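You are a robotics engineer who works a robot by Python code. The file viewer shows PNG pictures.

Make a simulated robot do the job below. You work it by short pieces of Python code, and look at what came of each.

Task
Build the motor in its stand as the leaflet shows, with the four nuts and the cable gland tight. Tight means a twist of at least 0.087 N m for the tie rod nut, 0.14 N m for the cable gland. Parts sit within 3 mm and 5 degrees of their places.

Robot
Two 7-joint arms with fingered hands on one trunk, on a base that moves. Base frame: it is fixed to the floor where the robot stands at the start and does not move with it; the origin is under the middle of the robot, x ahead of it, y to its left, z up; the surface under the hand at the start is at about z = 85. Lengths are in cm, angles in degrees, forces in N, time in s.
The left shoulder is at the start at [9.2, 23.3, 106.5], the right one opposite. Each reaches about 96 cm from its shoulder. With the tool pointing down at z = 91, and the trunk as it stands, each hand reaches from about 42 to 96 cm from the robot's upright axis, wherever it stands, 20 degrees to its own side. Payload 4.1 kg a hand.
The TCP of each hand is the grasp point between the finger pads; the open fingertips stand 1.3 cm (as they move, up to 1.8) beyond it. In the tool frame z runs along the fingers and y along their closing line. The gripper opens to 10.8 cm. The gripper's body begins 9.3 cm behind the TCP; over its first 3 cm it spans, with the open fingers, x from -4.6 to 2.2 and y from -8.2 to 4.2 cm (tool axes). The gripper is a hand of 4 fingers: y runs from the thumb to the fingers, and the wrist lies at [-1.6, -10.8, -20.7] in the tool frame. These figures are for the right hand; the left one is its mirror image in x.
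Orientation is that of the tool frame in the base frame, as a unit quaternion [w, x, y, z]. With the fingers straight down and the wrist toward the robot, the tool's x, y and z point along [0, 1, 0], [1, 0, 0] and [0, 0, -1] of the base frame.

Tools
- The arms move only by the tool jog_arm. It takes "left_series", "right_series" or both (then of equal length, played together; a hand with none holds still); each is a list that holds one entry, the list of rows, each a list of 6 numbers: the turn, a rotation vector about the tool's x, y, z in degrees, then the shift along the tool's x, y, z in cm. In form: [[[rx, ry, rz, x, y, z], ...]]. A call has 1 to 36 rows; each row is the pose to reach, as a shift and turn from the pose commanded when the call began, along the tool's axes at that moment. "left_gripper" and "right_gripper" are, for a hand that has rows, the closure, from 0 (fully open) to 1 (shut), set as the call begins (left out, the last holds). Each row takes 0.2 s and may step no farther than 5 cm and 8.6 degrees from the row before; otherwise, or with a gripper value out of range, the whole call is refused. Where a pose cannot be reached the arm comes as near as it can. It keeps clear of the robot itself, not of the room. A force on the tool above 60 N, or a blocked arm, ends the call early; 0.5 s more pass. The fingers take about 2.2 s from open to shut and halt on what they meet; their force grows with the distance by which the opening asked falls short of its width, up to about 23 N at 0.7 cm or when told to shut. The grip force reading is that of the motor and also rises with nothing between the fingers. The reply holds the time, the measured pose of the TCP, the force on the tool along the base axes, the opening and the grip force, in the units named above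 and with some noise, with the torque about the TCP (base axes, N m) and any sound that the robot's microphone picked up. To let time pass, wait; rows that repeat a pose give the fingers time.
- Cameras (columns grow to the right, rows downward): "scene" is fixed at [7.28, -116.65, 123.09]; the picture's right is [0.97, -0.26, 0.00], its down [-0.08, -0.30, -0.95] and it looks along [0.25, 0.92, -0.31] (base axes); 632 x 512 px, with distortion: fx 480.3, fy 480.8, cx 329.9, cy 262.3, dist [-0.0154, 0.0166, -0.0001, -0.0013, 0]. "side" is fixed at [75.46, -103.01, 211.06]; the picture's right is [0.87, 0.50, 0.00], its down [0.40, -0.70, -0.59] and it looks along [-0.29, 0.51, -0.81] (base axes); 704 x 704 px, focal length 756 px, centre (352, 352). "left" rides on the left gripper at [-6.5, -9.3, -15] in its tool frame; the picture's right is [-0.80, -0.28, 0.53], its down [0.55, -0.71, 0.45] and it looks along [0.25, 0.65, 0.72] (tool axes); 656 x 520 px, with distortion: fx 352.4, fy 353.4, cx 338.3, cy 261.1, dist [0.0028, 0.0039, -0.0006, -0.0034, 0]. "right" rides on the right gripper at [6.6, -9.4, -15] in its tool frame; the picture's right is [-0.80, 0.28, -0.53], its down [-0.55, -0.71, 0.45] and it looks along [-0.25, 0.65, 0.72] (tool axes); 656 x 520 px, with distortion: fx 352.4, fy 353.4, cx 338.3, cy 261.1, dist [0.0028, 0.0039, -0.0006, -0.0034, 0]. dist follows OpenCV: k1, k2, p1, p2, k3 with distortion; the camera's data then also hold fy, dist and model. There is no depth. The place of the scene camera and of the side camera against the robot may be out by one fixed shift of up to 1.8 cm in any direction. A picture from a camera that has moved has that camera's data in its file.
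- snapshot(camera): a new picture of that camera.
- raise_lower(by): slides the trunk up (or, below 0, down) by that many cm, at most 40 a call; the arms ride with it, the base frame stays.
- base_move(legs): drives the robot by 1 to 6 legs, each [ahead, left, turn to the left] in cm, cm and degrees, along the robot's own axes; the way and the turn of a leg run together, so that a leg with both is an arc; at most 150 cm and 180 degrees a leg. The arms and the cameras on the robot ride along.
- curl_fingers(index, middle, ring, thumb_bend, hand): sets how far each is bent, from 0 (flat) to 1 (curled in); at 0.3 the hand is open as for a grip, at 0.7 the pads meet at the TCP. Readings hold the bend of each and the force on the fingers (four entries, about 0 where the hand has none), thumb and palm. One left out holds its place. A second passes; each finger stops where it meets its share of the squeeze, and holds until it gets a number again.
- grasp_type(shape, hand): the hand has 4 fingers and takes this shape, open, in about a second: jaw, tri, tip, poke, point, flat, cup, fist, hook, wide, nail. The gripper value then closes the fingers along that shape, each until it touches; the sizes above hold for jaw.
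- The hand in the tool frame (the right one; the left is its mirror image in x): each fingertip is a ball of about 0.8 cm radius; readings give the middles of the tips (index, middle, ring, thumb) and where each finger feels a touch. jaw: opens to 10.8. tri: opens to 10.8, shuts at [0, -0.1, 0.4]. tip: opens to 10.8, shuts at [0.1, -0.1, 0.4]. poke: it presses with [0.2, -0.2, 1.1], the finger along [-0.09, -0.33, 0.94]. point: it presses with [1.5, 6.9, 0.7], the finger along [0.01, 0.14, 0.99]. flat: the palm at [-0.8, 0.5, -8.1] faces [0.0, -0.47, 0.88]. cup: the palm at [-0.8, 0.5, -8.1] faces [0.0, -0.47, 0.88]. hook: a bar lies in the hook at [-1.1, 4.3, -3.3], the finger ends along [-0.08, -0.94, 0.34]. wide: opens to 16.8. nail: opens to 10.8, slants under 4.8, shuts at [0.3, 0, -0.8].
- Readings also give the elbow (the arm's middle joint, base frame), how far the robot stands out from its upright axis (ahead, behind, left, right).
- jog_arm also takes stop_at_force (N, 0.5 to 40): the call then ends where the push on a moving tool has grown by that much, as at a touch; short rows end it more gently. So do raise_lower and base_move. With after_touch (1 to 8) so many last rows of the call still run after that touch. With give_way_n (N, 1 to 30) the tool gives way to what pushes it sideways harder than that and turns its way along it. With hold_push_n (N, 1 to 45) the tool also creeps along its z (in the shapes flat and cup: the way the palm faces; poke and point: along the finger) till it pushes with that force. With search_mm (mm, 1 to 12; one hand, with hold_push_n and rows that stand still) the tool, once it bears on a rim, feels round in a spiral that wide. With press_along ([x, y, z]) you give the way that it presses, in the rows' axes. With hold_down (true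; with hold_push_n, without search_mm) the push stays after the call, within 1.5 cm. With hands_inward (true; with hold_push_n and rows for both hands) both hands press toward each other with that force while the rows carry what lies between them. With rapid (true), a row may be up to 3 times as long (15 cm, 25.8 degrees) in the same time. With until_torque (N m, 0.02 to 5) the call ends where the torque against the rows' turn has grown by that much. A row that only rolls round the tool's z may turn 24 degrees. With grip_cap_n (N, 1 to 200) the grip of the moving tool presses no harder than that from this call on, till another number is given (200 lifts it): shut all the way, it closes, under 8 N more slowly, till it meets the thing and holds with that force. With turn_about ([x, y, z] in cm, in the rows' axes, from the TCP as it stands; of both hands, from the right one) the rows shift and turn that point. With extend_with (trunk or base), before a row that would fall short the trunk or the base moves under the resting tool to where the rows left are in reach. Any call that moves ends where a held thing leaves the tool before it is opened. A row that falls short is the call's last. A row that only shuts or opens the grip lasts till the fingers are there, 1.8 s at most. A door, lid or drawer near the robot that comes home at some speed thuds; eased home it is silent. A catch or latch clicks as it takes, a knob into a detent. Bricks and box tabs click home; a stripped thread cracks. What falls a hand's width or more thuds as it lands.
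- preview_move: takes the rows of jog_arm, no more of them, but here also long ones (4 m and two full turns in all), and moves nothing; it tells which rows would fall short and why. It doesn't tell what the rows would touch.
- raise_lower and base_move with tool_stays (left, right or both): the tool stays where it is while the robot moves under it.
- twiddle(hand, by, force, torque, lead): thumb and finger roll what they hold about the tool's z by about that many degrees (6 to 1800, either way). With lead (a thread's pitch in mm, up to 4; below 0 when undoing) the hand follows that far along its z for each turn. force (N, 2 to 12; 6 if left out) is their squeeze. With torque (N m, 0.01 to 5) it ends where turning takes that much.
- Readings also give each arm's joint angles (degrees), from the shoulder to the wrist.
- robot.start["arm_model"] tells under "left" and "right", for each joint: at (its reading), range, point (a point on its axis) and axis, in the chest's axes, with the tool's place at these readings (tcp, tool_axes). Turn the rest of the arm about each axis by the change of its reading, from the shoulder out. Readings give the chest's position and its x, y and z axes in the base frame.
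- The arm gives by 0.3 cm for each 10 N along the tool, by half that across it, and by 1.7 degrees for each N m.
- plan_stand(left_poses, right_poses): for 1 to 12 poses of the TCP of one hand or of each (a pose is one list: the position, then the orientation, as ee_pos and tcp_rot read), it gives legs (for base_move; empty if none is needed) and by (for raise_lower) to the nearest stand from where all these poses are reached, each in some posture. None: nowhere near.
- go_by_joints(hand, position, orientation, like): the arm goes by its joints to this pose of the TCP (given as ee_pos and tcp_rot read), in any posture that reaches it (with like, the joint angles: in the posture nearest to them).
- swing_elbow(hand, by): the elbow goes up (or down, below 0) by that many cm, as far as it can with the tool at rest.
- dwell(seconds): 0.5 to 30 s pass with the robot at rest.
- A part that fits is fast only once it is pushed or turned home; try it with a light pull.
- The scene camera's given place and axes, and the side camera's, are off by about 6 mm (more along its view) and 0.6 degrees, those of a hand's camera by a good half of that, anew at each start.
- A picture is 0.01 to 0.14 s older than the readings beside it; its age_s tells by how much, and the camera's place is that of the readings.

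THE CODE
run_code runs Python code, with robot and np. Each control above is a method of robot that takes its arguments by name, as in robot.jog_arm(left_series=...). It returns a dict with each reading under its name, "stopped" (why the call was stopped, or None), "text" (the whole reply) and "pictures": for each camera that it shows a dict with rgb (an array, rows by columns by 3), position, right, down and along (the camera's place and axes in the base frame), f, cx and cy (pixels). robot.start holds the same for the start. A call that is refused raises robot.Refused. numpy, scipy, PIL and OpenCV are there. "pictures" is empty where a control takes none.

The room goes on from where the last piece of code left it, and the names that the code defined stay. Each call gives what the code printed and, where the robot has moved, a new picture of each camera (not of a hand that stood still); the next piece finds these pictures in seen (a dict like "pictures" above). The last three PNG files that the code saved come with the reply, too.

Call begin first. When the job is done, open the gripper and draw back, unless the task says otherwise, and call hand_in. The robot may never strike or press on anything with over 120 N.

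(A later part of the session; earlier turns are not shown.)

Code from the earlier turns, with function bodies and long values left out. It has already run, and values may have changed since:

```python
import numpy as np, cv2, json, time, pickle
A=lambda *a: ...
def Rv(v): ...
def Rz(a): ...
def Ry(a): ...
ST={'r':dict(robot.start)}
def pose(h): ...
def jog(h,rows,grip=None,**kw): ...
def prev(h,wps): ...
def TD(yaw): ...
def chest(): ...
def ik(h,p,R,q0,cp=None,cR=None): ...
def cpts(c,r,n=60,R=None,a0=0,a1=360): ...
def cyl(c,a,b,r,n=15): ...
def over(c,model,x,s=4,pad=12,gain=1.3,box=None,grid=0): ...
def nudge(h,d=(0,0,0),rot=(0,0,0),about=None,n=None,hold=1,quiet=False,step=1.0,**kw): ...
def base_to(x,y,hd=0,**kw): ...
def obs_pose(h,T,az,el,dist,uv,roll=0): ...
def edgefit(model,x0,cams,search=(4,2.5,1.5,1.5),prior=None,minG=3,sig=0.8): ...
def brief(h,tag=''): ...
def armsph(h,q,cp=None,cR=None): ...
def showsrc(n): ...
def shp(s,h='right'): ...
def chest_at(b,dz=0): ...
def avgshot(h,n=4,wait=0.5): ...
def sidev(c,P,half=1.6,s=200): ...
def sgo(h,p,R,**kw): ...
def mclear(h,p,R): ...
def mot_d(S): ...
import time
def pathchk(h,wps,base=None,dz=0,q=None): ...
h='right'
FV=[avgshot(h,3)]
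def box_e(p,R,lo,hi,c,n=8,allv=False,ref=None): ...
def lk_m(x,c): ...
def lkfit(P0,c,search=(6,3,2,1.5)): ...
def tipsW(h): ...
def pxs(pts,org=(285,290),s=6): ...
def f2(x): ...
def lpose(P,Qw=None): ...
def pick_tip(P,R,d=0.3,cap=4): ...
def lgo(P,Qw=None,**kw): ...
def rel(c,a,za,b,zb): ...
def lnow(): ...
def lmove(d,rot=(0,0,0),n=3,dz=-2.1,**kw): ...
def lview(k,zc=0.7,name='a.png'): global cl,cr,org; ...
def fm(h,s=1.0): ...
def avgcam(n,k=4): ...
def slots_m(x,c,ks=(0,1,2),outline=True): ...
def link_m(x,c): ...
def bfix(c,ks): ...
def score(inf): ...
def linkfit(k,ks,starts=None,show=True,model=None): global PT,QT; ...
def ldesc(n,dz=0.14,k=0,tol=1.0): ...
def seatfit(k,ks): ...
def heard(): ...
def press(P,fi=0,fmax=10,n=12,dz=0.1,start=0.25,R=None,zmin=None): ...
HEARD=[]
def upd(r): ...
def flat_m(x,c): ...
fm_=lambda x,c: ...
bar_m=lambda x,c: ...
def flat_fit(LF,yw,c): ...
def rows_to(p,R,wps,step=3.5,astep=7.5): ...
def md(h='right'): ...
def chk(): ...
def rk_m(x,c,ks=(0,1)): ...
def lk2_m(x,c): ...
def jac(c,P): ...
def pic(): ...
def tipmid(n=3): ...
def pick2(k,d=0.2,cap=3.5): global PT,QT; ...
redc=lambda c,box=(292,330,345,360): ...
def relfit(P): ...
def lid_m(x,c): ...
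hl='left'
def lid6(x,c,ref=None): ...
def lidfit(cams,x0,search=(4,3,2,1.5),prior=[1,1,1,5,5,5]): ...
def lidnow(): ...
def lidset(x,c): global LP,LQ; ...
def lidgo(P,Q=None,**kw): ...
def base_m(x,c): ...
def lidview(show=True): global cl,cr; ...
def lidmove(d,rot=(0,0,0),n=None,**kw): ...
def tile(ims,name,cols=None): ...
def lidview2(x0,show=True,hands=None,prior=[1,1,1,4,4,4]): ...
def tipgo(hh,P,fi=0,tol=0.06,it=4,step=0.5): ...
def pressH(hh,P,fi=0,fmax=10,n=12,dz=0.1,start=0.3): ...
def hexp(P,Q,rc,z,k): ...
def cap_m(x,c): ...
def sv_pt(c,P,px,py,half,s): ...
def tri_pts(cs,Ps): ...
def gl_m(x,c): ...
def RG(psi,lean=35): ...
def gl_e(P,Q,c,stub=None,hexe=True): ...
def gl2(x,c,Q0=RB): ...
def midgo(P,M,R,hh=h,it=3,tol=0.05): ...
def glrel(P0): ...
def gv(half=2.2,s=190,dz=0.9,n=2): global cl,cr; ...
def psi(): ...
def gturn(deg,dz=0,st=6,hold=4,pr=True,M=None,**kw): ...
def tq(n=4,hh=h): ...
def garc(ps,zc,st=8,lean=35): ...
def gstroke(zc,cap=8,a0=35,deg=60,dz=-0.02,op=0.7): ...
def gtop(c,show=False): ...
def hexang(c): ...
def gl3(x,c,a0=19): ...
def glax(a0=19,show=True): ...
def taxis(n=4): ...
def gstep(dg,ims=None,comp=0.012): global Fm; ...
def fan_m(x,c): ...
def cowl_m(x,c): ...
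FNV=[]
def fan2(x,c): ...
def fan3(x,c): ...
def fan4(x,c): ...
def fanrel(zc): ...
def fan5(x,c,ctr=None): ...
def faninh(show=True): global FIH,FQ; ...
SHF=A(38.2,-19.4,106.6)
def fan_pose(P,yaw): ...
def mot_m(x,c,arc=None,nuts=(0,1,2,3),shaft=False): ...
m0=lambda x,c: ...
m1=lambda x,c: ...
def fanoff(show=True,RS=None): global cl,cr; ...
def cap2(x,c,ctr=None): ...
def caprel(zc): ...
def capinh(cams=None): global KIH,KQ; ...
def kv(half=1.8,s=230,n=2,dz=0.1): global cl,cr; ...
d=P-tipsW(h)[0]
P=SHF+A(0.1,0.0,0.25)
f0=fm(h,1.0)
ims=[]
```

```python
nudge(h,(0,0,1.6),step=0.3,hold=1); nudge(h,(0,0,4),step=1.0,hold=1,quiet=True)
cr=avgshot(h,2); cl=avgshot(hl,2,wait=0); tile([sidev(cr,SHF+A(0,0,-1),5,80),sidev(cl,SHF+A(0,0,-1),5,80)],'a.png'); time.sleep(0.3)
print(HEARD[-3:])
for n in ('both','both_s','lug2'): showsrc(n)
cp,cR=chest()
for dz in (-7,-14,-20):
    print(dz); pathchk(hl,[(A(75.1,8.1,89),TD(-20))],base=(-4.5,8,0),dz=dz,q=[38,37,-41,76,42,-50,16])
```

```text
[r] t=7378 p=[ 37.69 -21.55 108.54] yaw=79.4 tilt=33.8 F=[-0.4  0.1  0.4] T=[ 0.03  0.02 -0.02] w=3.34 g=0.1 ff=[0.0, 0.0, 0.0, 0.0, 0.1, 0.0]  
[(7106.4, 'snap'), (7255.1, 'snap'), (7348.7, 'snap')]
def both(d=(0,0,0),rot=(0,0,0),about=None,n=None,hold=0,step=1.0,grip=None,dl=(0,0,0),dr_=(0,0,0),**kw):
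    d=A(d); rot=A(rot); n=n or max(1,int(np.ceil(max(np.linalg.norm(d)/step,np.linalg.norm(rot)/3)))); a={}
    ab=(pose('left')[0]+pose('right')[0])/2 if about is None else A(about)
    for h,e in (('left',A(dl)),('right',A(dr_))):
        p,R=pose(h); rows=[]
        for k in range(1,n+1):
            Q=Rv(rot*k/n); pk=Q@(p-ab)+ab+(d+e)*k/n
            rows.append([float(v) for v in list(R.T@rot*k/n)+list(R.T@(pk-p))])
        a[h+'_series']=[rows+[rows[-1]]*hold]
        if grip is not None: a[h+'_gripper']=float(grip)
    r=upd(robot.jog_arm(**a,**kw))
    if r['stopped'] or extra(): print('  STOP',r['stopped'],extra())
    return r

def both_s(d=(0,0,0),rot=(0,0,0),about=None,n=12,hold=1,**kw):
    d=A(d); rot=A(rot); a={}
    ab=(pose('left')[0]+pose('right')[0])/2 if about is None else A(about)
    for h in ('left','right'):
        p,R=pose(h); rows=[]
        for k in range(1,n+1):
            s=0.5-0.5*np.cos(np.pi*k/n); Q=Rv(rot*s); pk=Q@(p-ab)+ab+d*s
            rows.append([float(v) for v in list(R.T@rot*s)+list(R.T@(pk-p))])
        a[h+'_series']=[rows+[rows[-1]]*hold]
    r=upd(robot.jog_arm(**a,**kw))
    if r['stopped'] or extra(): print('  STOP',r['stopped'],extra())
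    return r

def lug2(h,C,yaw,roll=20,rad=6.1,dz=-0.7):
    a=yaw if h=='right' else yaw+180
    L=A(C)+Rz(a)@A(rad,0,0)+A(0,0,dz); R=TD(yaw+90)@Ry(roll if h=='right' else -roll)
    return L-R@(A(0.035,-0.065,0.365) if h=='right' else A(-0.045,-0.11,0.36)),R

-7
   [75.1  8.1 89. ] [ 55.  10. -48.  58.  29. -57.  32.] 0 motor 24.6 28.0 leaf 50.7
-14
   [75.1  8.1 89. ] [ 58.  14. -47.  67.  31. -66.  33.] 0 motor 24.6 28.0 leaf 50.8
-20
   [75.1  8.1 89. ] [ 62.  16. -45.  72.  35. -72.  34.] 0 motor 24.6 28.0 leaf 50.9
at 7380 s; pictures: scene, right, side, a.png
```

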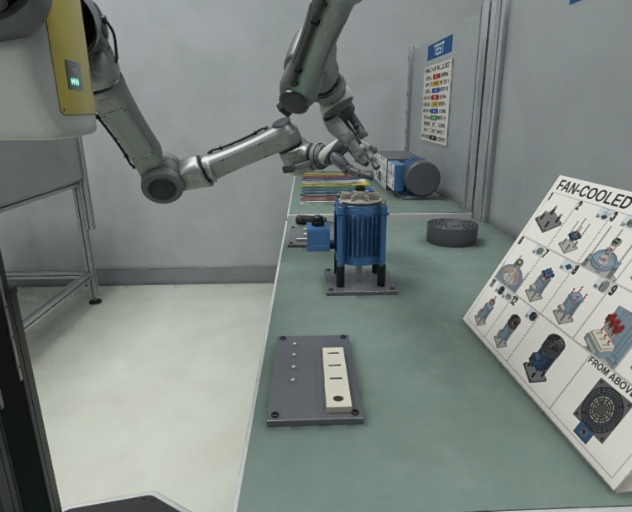

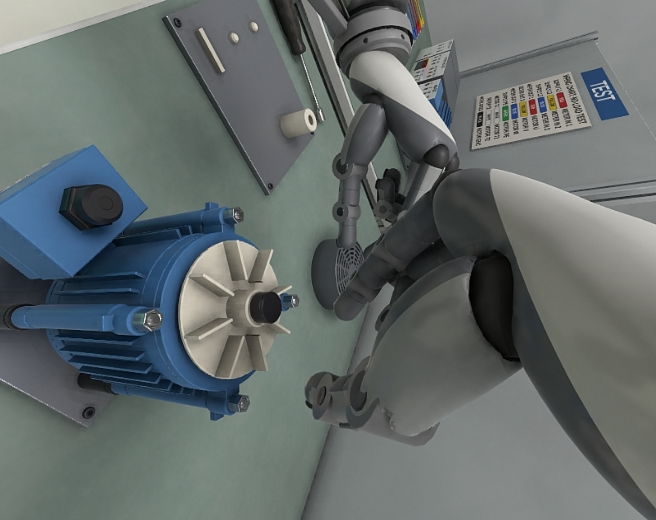

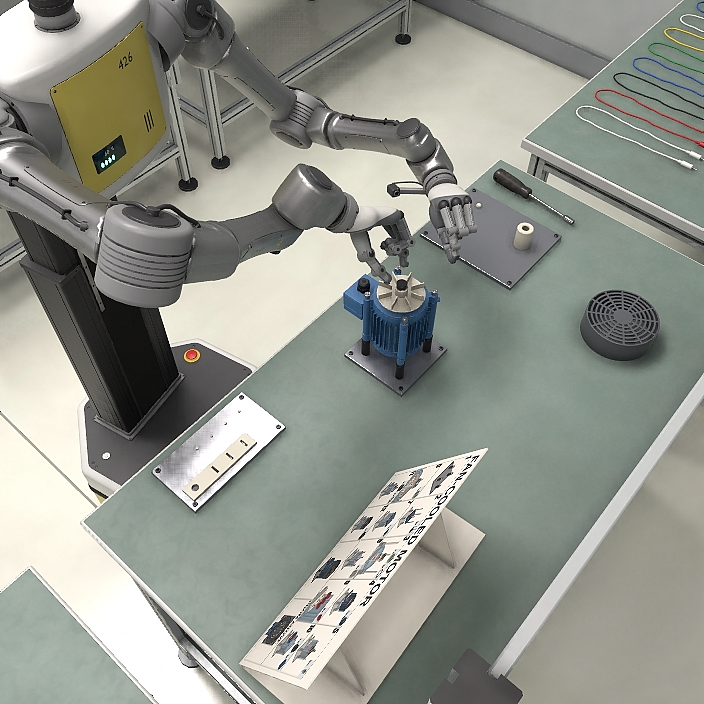

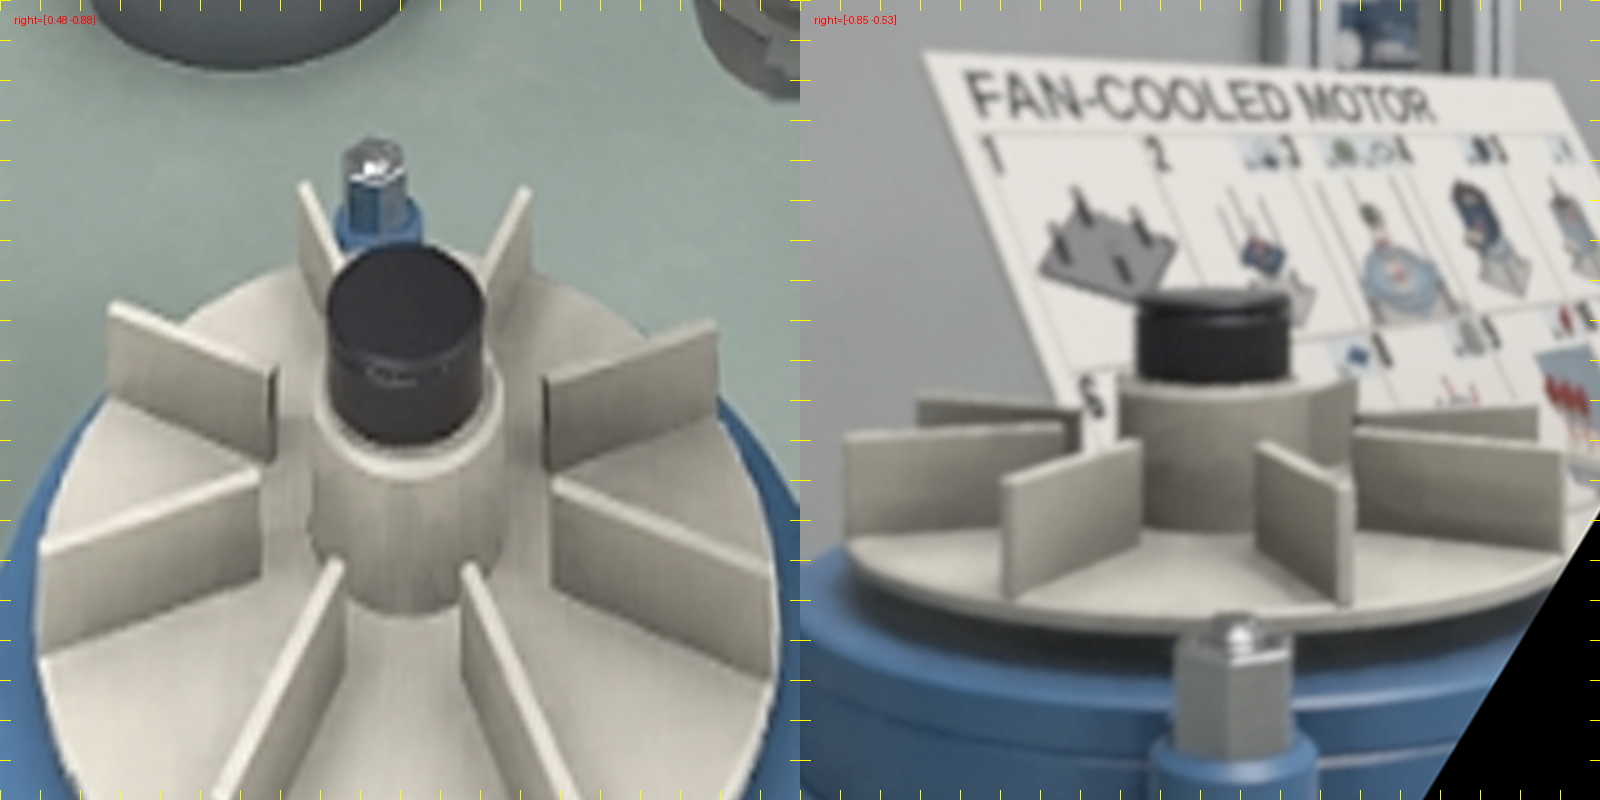

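```python
p,R=pose(hl); sgo(hl,p+A(-2,8,5),R,step=3,quiet=True); sgo(hl,A(40,-3,115),TD(-20),step=3)
p,R=pose(h); sgo(h,A(37,-30,116),R,step=3,quiet=True); sgo(h,A(38,-36,116),TD(25),step=3)
print(ST['r'][h+'_joint angles'],ST['r'][hl+'_joint angles'])
base_to(-24,8); base_to(-4.5,8); brief(h); brief(hl)
shp('wide',hl); jog(hl,[[0]*6]*4,grip=0.0,grip_cap_n=12); print(ST['r'][hl+'_fingertips'],ST['r'][hl+'_gripper_width'])
CV=[avgshot(hl,2),avgshot(h,2,wait=0)]
def cowl2(x,c):
    P=A(x[:2].tolist()+[85.1]); az=np.degrees(np.arctan2(c['position'][1]-8.1,c['position'][0]-75.1))
    return [cpts(P,x[2],30,a0=az-70,a1=az+70),cpts(P+A(0,0,x[3]),x[2],30,a0=az+105,a1=az+255),cpts(P+A(0,0,x[3]),x[4],16)]+cyl(c,P+A(0,0,.5),P+A(0,0,5),x[2],8)
xw,inf=edgefit(cowl2,A(75.1,8.1,7.1,5.7,1.9),[FV[1],FNV[0]]+CV,search=(5,4,3,2)); print(xw.round(2),inf)
tile([over(c,cowl2,xw,3,pad=12) for c in [FV[1],FNV[0]]+CV],'a.png',2); time.sleep(0.3)
```

```text
[l] t=7383 p=[ 39.64  -2.93 114.86] yaw=-19.6 tilt=0.4 F=[ 0.1 -0.2 -0.8] T=[0.01 0.02 0.04] w=1.22 g=0.1 ff=[0.1, 0.1, 0.0, 0.0, 0.0, 0.0]  
[r] t=7387 p=[ 38.24 -36.18 115.98] yaw=25.1 tilt=0.3 F=[ 0.1 -0.9 -0.3] T=[ 0.    0.02 -0.01] w=3.33 g=0.1 ff=[0.1, 0.0, 0.0, 0.0, 0.0, 0.0]  
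[93.8, 55.2, -100.1, 123.0, 48.3, -51.5, 82.1] [35.6, 51.7, -23.8, 120.4, 50.5, -85.1, 31.3]
base [-24.15, 7.57, -0.1] None 
base [-4.34, 7.78, 0.3] None 
[r] t=7393 p=[ 57.73   2.27 116.07] yaw=25.3 tilt=0.4 F=[-0.7 -0.4  0.3] T=[0.01 0.   0.03] w=3.33 g=0.2 ff=[0.1, 0.1, 0.0, 0.1, 0.0, 0.0]  
[l] t=7393 p=[ 59.21  35.44 114.93] yaw=-19.5 tilt=0.5 F=[0.3 0.2 0.4] T=[-0.01  0.01 -0.04] w=1.22 g=0.0 ff=[0.1, 0.1, 0.0, 0.0, 0.1, 0.1]  
[[-0.88, 9.04, -1.91], [0.97, 9.1, -1.91], [2.8, 9.22, -2.3], [1.01, -9.08, -1.59]] 16.74
[75.47  8.18  7.2   5.3   1.99] used 316/368 med 0.66px in 0.47
at 7395 s; pictures: scene, right, left, side, a.png
```

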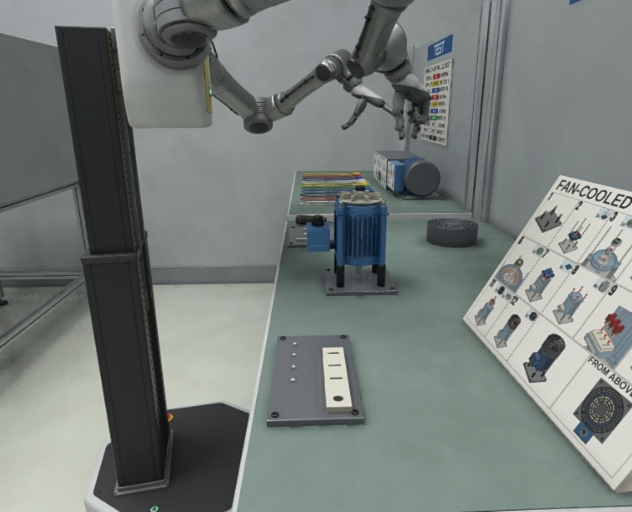

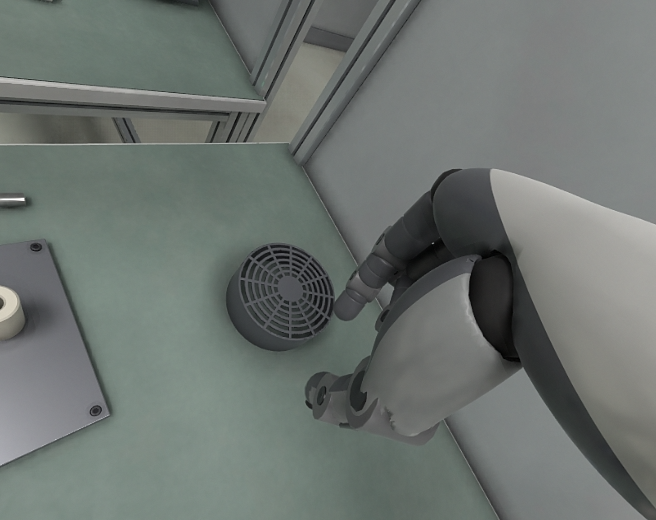

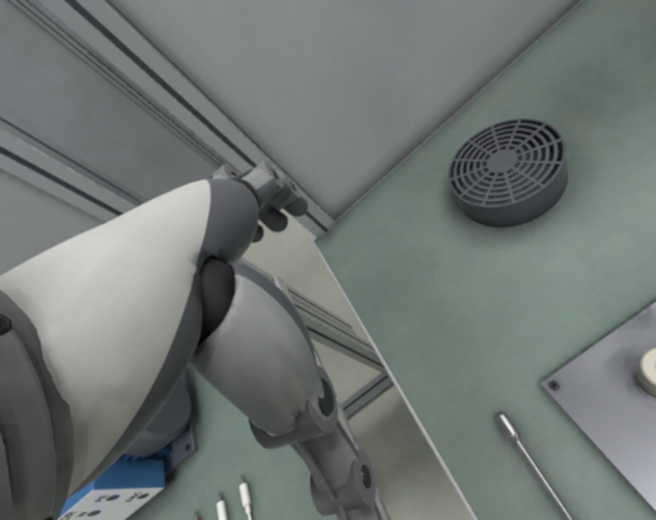

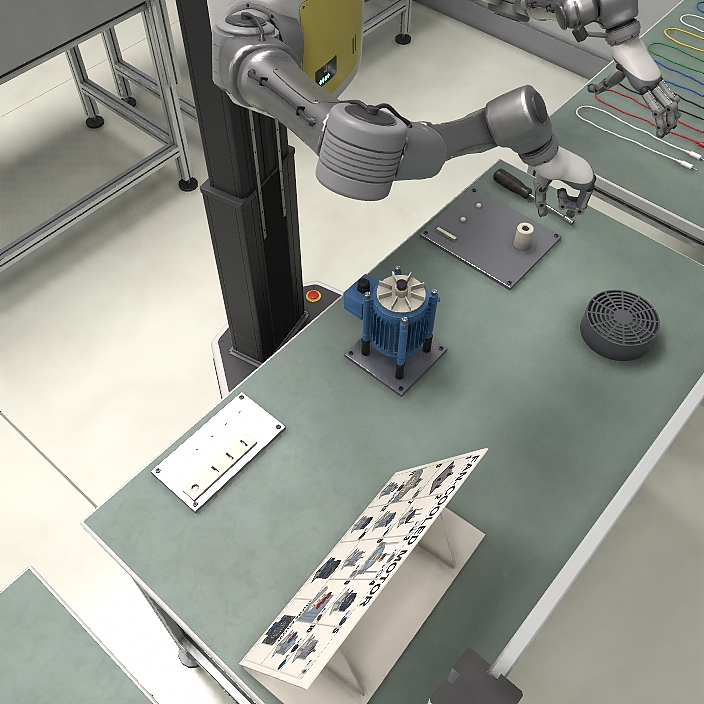

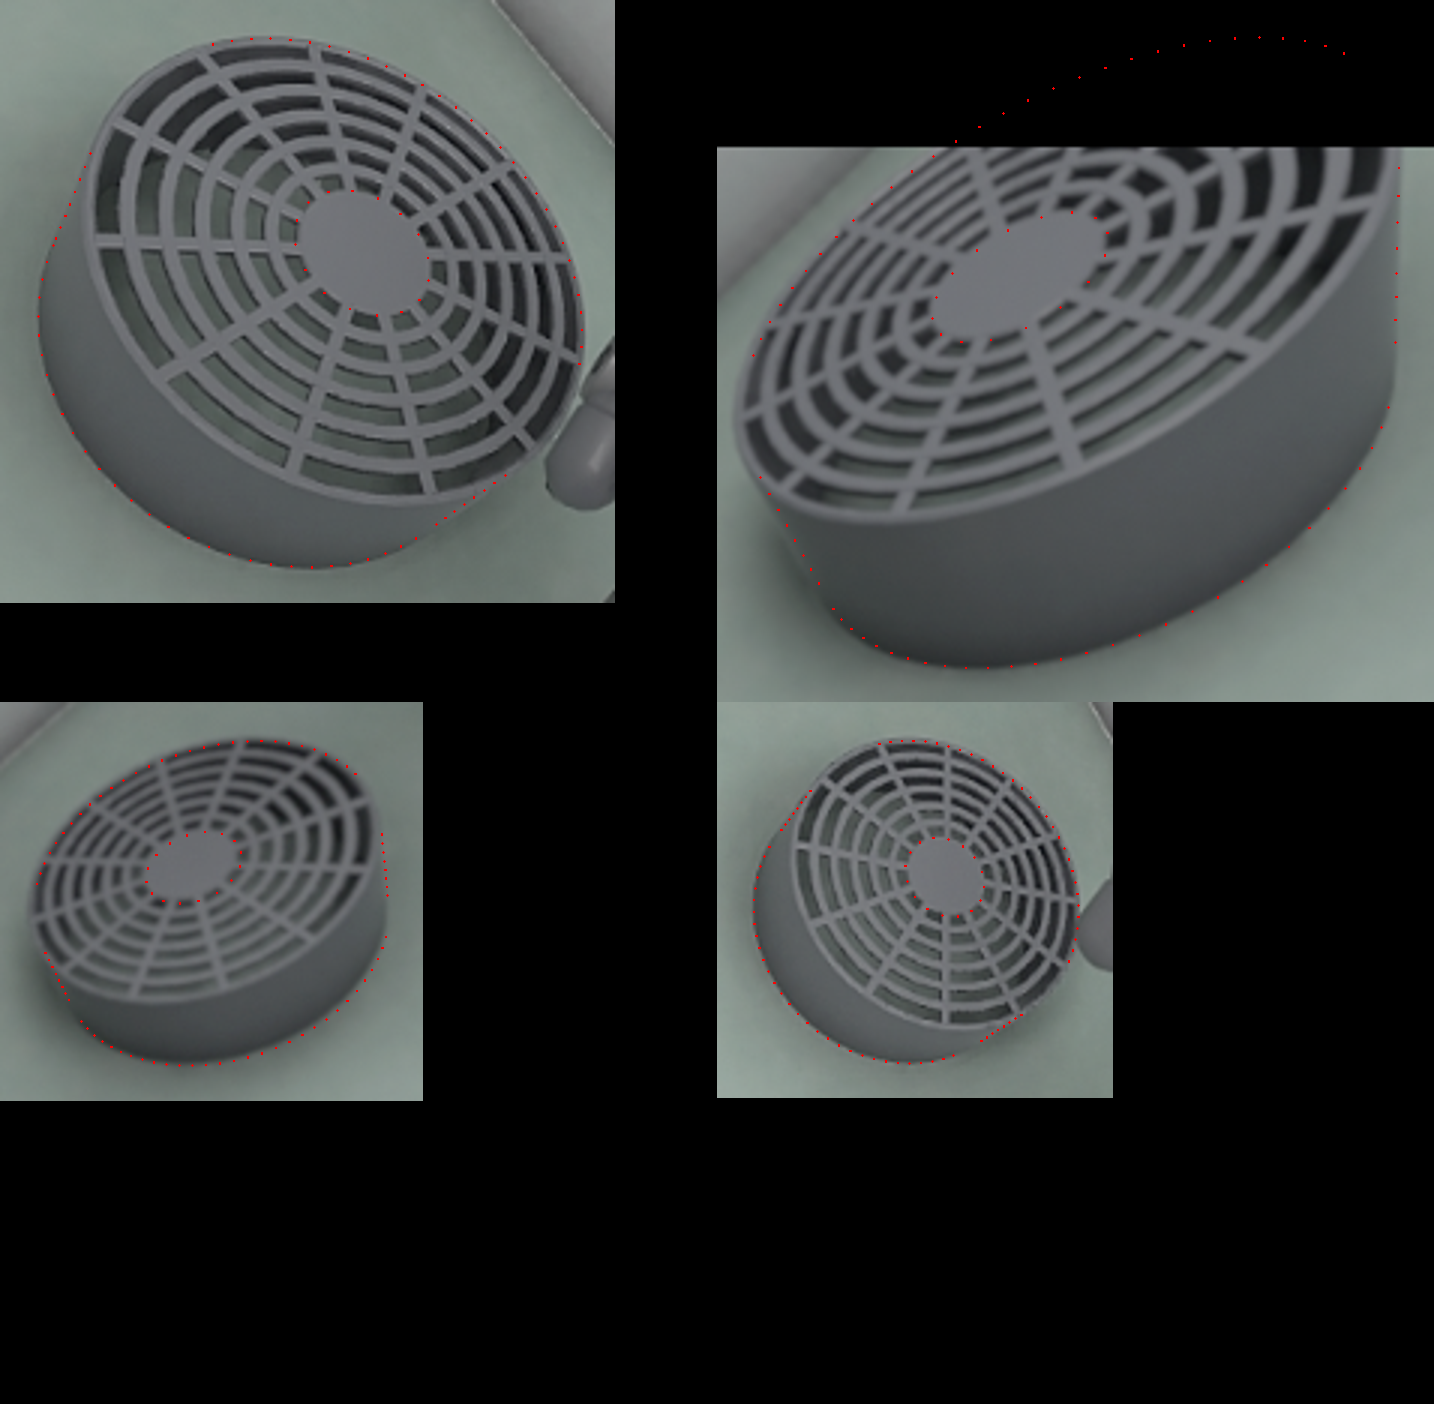

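```python
CW=A(75.47,8.18,85.1)
r=upd(robot.raise_lower(by=-10,tool_stays='both')); print(r['stopped'],md(h),r[h+'_elbow'])
pO,RO=obs_pose(h,CW+A(0,0,7),222,14,30,(150,260)); print(pO,mclear(h,pO,RO)); pathchk(h,[(pO,RO)])
YW=-45; RC=TD(YW); MWd=A(0.97,0,-1.2)
pathchk(hl,[(CW+A(0,0,4)-RC@MWd,RC)])
print(prev(h,[(pO,RO)])[:200]); print(prev(hl,[(CW+A(0,0,10),RC),(CW+A(0,0,4)-RC@MWd,RC)])[:200])
for g in (0.08,0.12,0.16):
    r=jog(hl,[[0]*6]*3,grip=g); print(g,r[hl+'_fingertips'],r[hl+'_gripper_width'],r[hl+'_bend'])
```

```text
None 25.2 [34.32, -34.89, 144.31]
[71.6  -7.74 96.38] (7.7, 93.3, 106.1)
   [71.6 -7.7 96.4] [ 26.  34. -30.  78. -53.   8.  94.] 0 motor -2.4 7.7 leaf 17.5
   [74.8  7.5 87.9] [ 59.  14. -49.  57.  53. -54.  -1.] 0 motor 28.3 30.8 leaf 53.4
every row is in reach
right fingertips at the last pose, as now bent (base frame): [[73.1, -6.8, 97.8], [68.6, -10.8, 99.4], [68.8, -12.8, 99.7], [70.5, -8.7, 94.2]]
every row is in reach
left fingertips at the last pose, as now bent (base frame): [[80.7, 0.4, 89.6], [82.0, 1.6, 89.6], [83.3, 2.9, 90.0], [69.2, 14.5, 89.3]]
0.08 [[-0.79, 8.49, -1.3], [0.96, 8.53, -1.26], [2.68, 8.59, -1.61], [0.96, -8.4, -1.27]] 15.53 [0.17, 0.18, 0.15, 0.0]
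0.12 [[-0.88, 8.06, -0.83], [0.97, 8.16, -0.85], [2.76, 8.25, -1.31], [0.94, -8.12, -0.9]] 14.71 [0.19, 0.2, 0.18, 0.0]
0.16 [[-0.98, 7.84, -0.69], [1.03, 7.83, -0.74], [2.72, 7.93, -1.16], [1.03, -7.88, -0.46]] 14.27 [0.22, 0.22, 0.2, 0.11]
at 7402 s; pictures: scene, left, side
```

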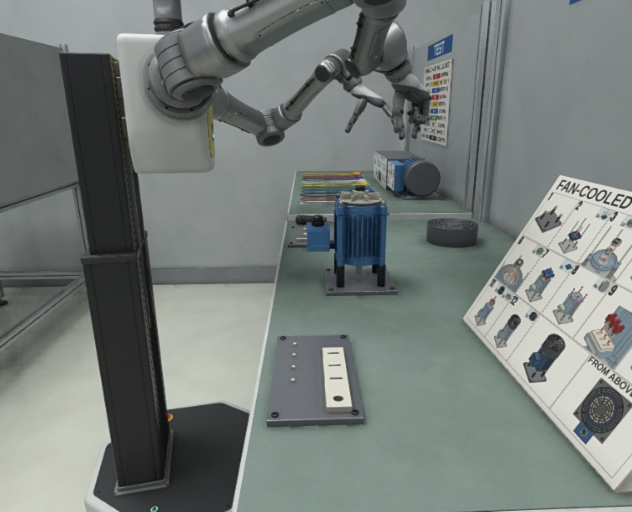

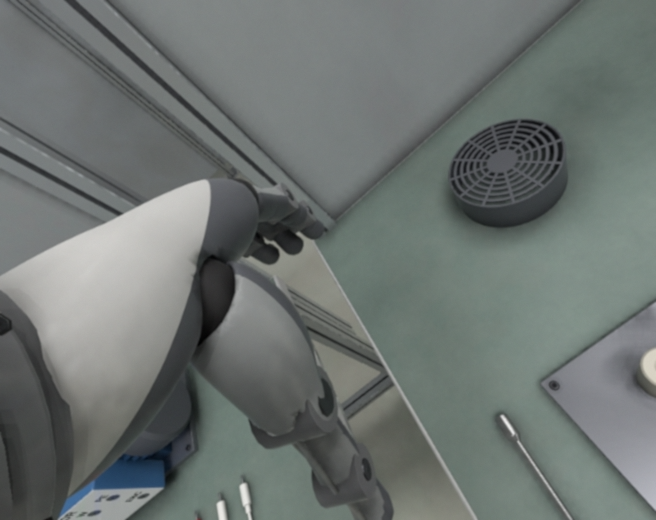

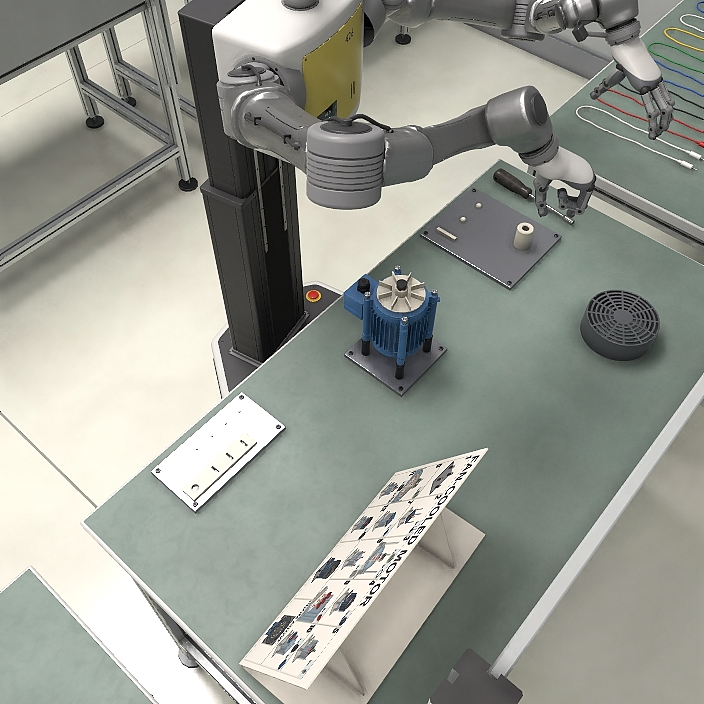

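```python
jog(hl,[[0]*6]*3,grip=0.13); pl,Rl=pose(hl)
best=None
for az in (250,235):
    pO,RO=obs_pose(h,pl+A(0,0,3),az,12,30,(150,260)); print(pO,prev(h,[(pO,RO)])[:100]); pathchk(h,[(pO,RO)])
pO,RO=obs_pose(h,pl+A(0,0,3),245,12,31,(150,260)); q=pathchk(h,[(pO,RO)])
if mot_d(armsph(h,q,*chest()))>6:
    sgo(h,pO,RO,step=3); print(md(h)); c=avgshot(h,2); sidev(c,pl+A(0,0,4),11,70).save('a.png'); time.sleep(0.3)
```

```text
[ 63.31  19.47 121.81] every row is in reach
right fingertips at the last pose, as now bent (base frame): [[64.1, 21.0, 123
   [ 63.3  19.5 121.8] [ 68.  41. -67. 101.  -2. -11.  80.] 0 motor 6.6 26.9 leaf 24.6
[ 59.03  18.98 121.81] every row is in reach
right fingertips at the last pose, as now bent (base frame): [[60.2, 20.3, 123
   [ 59.   19.  121.8] [ 74.  44. -78. 115. -15. -40.  99.] 0 motor 10.6 25.7 leaf 25.4
   [ 61.5  18.3 122. ] [ 68.  44. -69. 107.  -8. -20.  87.] 0 motor 7.8 25.7 leaf 24.6
[r] t=7405 p=[ 61.42  18.32 121.81] yaw=55.7 tilt=50.3 F=[-0.2 -0.4  1. ] T=[ 0.01 -0.02  0.03] w=3.33 g=0.1 ff=[0.0, 0.1, 0.0, 0.1, 0.1, 0.1]  
7.4
at 7405 s; pictures: scene, right, left, side, a.png
```

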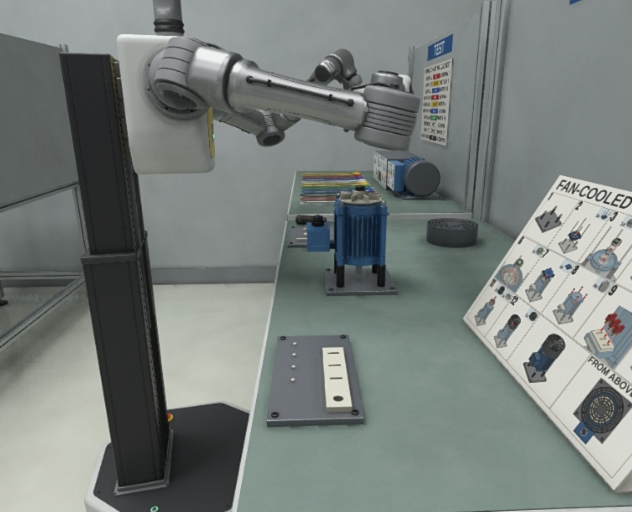

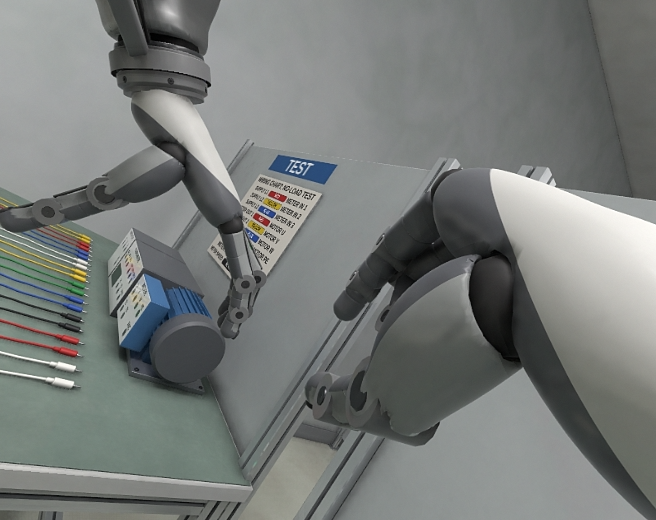

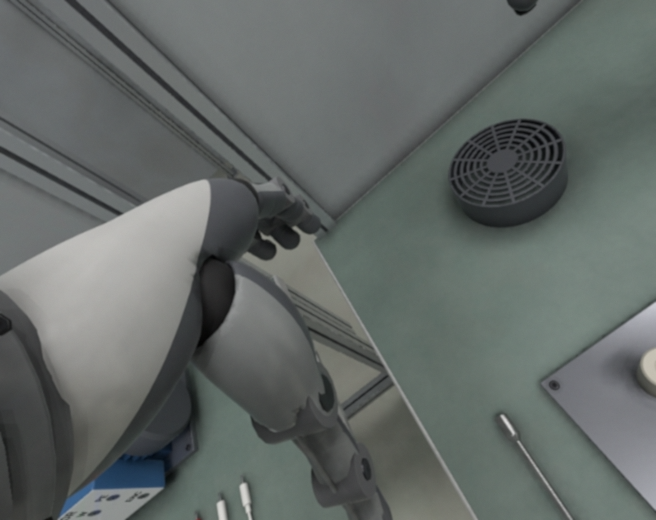

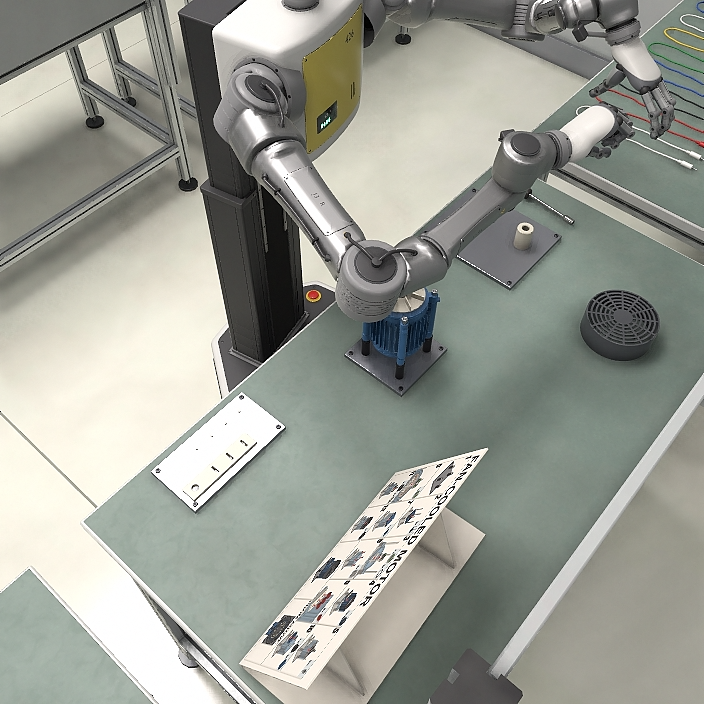

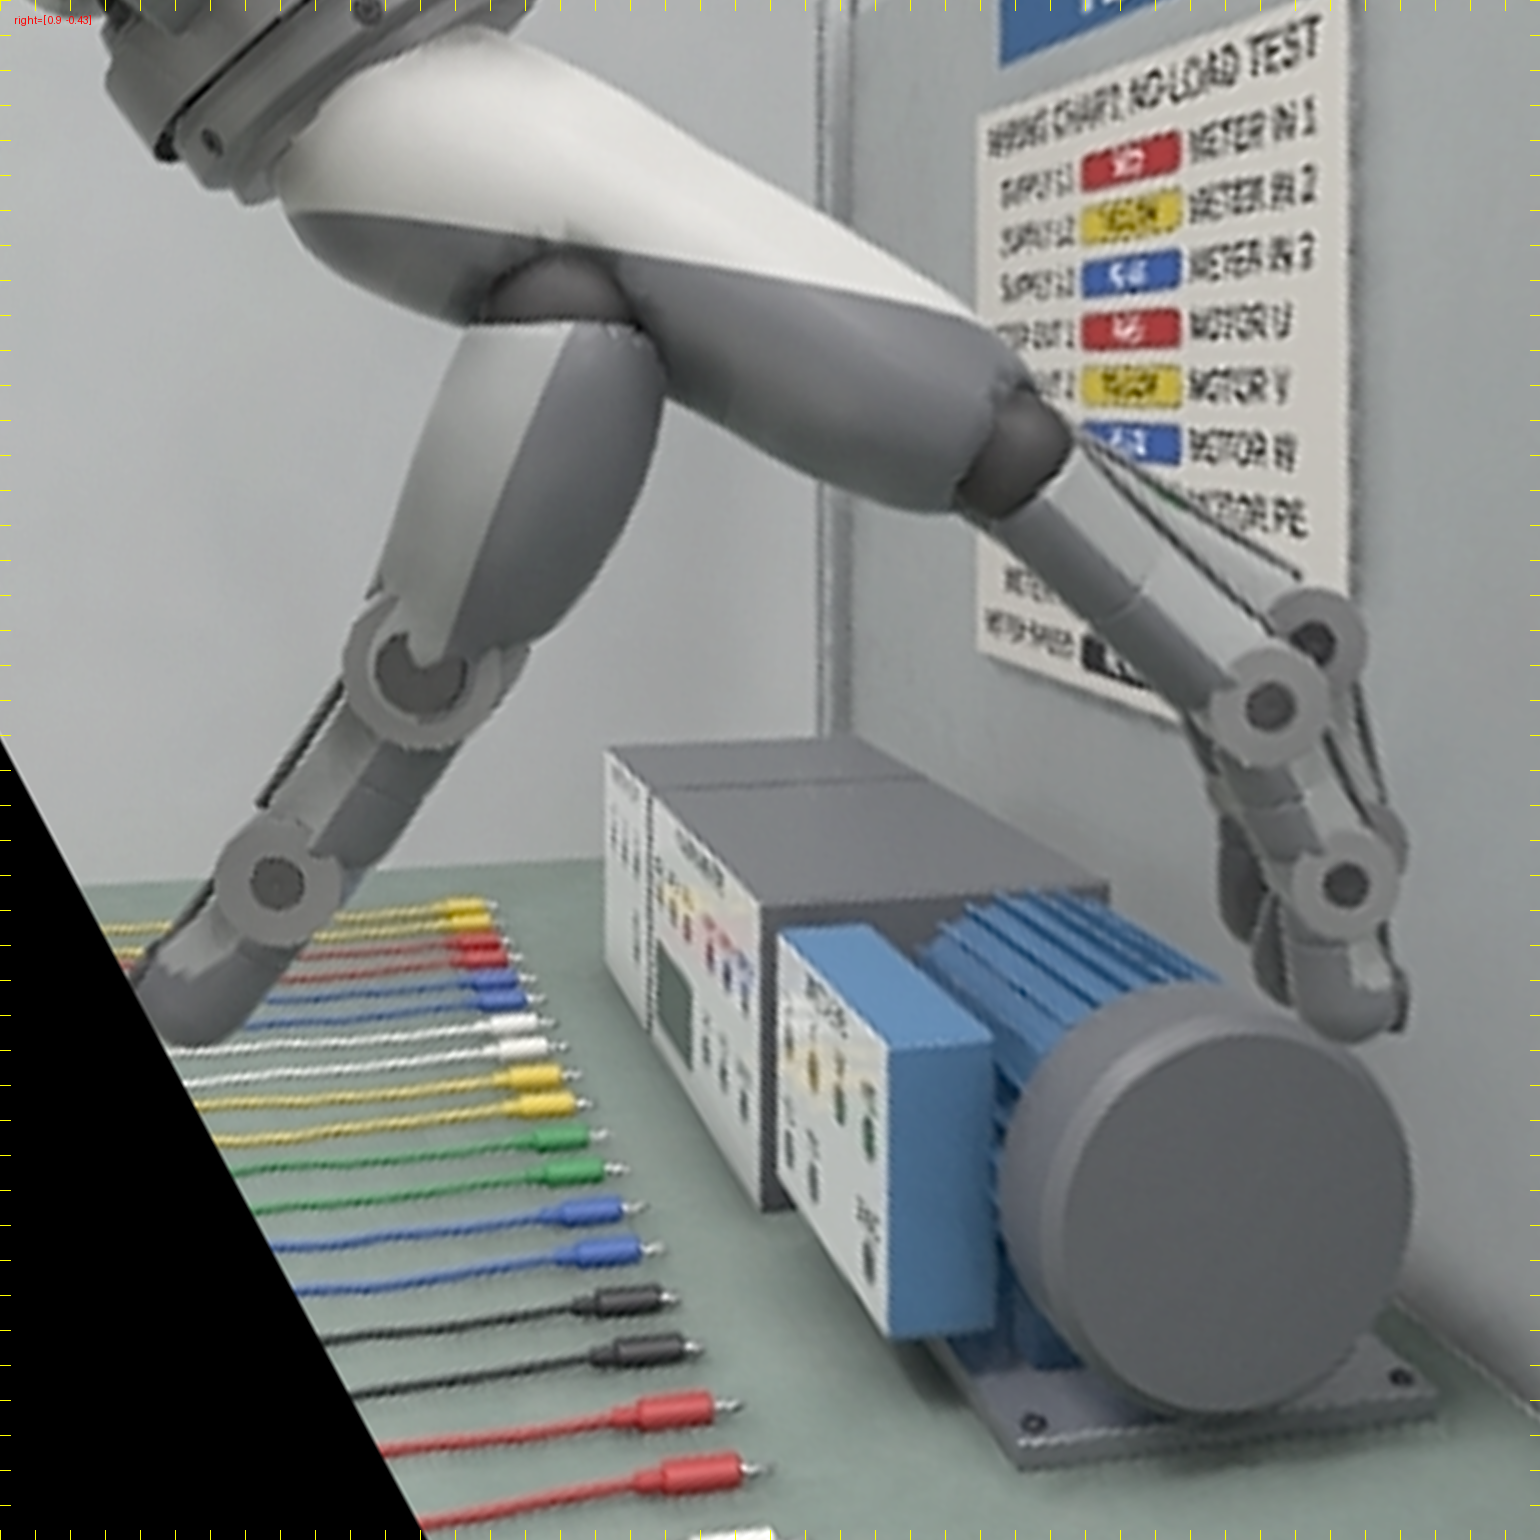

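```python
p,R=pose(h); sgo(h,A(57,0,120),TD(10)@Ry(20),step=3); print(md(h),ST['r'][h+'_joint angles'])
shp('tip',hl); r=jog(hl,[[0]*6]*4,grip=0.56,grip_cap_n=200); r=jog(h,[[0]*6]*4,grip=0.56,grip_cap_n=200)
TT={k:A(ST['r'][k+'_fingertips'])[[0,3]] for k in (h,hl)}; print(TT)
def vpose(hh,C,hd,rad,roll=20):
    t=TT[hh]; s=1 if hh=='right' else -1; R0=TD(hd)@Ry(s*roll); u=R0@(t[0]-t[1]); u/=np.linalg.norm(u); fw=Rz(hd)@A(1,0,0)
    R=Rv(np.degrees(np.cross(u,fw)))@R0; m=A(C)+Rz(hd)@A(0,-s*rad,0); return m-R@t.mean(0),R
print(ST['r']['chest position'])
for b,dz in (((-4.5,8,0),0),((-4.5,8,0),6),((-2,20,-9),0),((-2,20,-9),6),((-2,20,0),4)):
    print(b,dz)
    for hh in (h,hl): pathchk(hh,[vpose(hh,CW+A(0,0,3.3),b[2],7.3)],base=b,dz=dz)
```

```text
[r] t=7408 p=[ 57.18  -0.02 119.94] yaw=10.2 tilt=20.4 F=[-0.5 -1.2 -1.1] T=[0.   0.01 0.02] w=3.33 g=0.1 ff=[0.0, 0.0, 0.1, 0.1, 0.1, 0.0]  
25.6 [97.4, 68.4, -86.5, 126.6, 68.5, -49.5, 88.6]
{'right': array([[ 0.03,  3.08,  0.37],
       [-0.26, -3.13,  0.26]]), 'left': array([[ 0.04,  3.11,  0.34],
       [ 0.23, -3.19,  0.35]])}
[-3.74, 8.07, 127.41]
(-4.5, 8, 0) 0
   [75.5  0.9 88.7] [ 71.  36. -94.  75.  42. -32.  95.] 0 motor 3.4 21.4 leaf 24.7
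   [75.5 15.5 88.8] [ 47.  18. -37.  71.  29. -59.  51.] 0 motor 32.3 36.2 leaf 60.1
(-4.5, 8, 0) 6
   [75.5  0.9 88.7] [ 66.  31. -95.  66.  39. -27.  96.] 0 motor 4.0 21.4 leaf 26.1
   [75.5 15.5 88.8] [ 45.  15. -38.  62.  28. -51.  48.] 0 motor 32.2 36.2 leaf 60.0
(-2, 20, -9) 0
   [74.4  1.  88.7] [ 70.  38. -94.  79.  39. -34.  99.] 0 motor 2.3 20.3 leaf 29.0
   [76.7 15.4 88.8] [ 44.  19. -37.  76.  28. -61.  52.] 0 motor 35.2 37.9 leaf 62.5
(-2, 20, -9) 6
   [74.4  1.  88.7] [ 65.  33. -94.  70.  34. -30.  99.] 0 motor 3.1 20.3 leaf 30.3
   [76.7 15.4 88.8] [ 42.  16. -38.  68.  26. -53.  50.] 0 motor 35.1 37.9 leaf 62.4
(-2, 20, 0) 4
   [75.5  0.9 88.7] [ 64.  47. -94.  78.  38. -24.  93.] 0 motor 4.3 21.4 leaf 27.7
   [75.5 15.5 88.8] [ 48.   7. -45.  62.  20. -55.  62.] 0 motor 32.7 36.2 leaf 60.9
at 7413 s; pictures: scene, right, left, side
```

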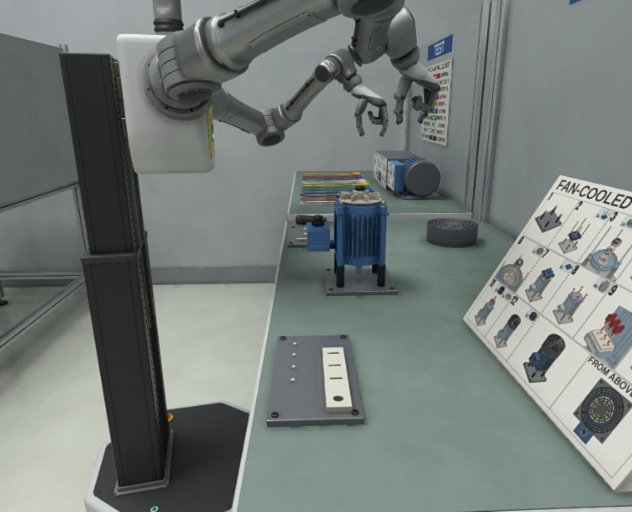

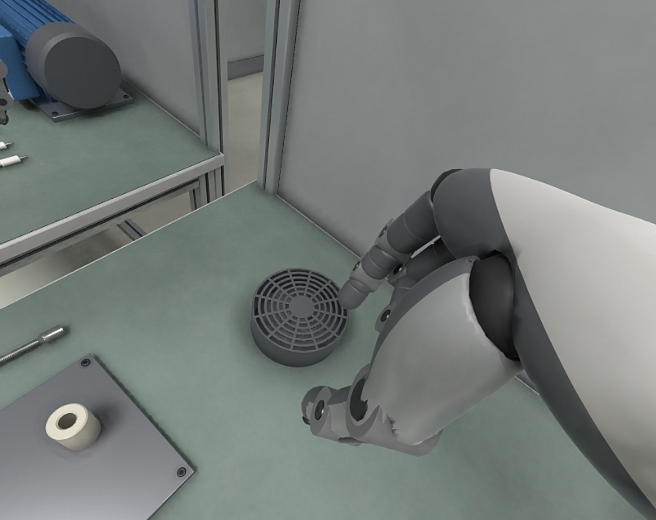

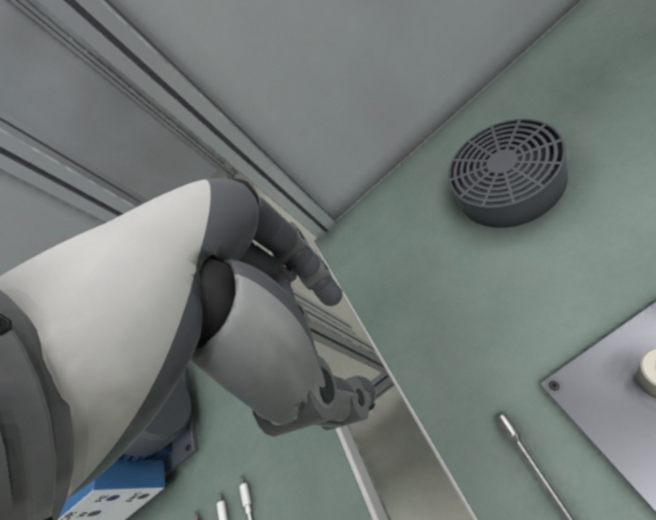

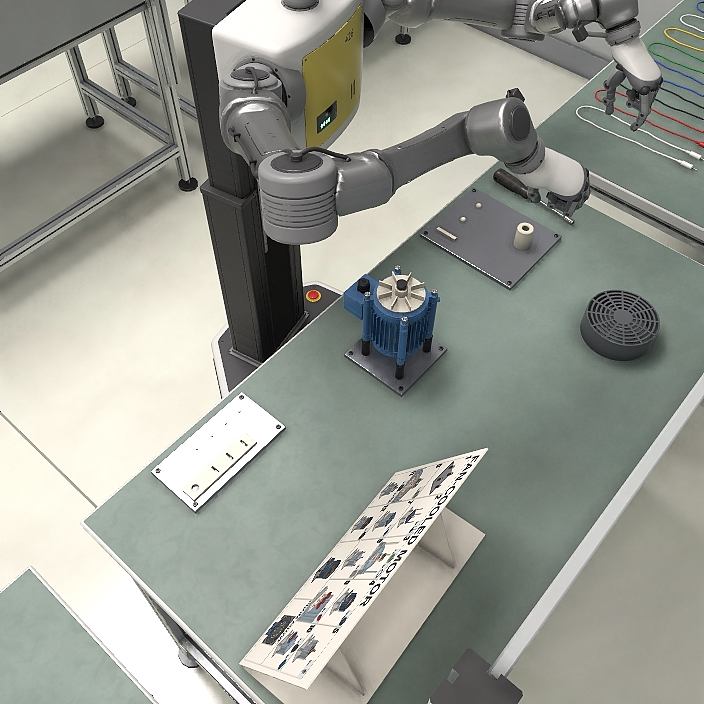

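```python
q0={k:A(ST['r'][k+'_joint angles']) for k in (h,hl)}
out=[]
for by,bx in ((8,-4.5),(20,-2.5),(30,-0.5),(38,1)):
  for bh in (0,-15):
    for hd in (10,0,-15):
      for dz in (4,10):
        cp,cR=chest_at((bx,by,bh),dz); row=[]
        for hh in (h,hl):
            p_,R_=vpose(hh,CW+A(0,0,3.3),hd,7.3,roll=15); q,e=ik(hh,p_,R_,q0[hh],cp,cR); row+=[round(e,1),mot_d(armsph(hh,q,cp,cR)),int(q[3])]
        out.append((bx,by,bh,hd,dz,*row))
for o in sorted([o for o in out if o[5]<0.2 and o[8]<0.2 and min(o[7],o[10])>40],key=lambda o:-o[6])[:16]: print(o)
print([o for o in out if o[1]==8 and o[2]==0])
```

```text
(1, 38, -15, 0, 10, 0, 12.8, 51, 0, 32.7, 49)
(1, 38, -15, 0, 4, 0, 10.6, 63, 0, 32.6, 60)
(-0.5, 30, -15, 0, 10, 0, 10.1, 53, 0, 32.2, 61)
(-0.5, 30, 0, 10, 4, 0, 10.0, 74, 0, 29.5, 50)
(-0.5, 30, -15, 10, 4, 0, 10.0, 52, 0, 29.6, 72)
(1, 38, -15, 10, 4, 0, 9.8, 48, 0, 30.1, 61)
(-2.5, 20, 0, 10, 10, 0, 8.7, 62, 0, 29.0, 51)
(-2.5, 20, -15, 0, 10, 0, 8.2, 46, 0, 31.6, 70)
(-2.5, 20, -15, 10, 4, 0, 8.1, 48, 0, 29.0, 80)
(1, 38, -15, -15, 10, 0, 8.0, 63, 0, 35.9, 44)
(-0.5, 30, -15, 0, 4, 0, 7.8, 64, 0, 32.2, 71)
(-4.5, 8, 0, 10, 10, 0, 7.7, 52, 0, 28.3, 58)
(-2.5, 20, 0, 10, 4, 0, 7.6, 72, 0, 28.9, 62)
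(-4.5, 8, 0, 10, 4, 0, 6.6, 63, 0, 28.4, 68)
(1, 38, -15, -15, 4, 0, 6.6, 73, 0, 35.9, 56)
(-0.5, 30, 0, 0, 4, 0, 6.4, 80, 0, 32.0, 48)
[(-4.5, 8, 0, 10, 4, 0, 6.6, 63, 0, 28.4, 68), (-4.5, 8, 0, 10, 10, 0, 7.7, 52, 0, 28.3, 58), (-4.5, 8, 0, 0, 4, 0, 4.7, 69, 0, 31.0, 64), (-4.5, 8, 0, 0, 10, 0, 5.4, 58, 0, 30.9, 54), (-4.5, 8, 0, -15, 4, 0, 3.7, 75, 0, 34.9, 54), (-4.5, 8, 0, -15, 10, 0, 4.4, 65, 0, 34.9, 41)]
at 7413 s; pictures: none, as the robot has not moved
```

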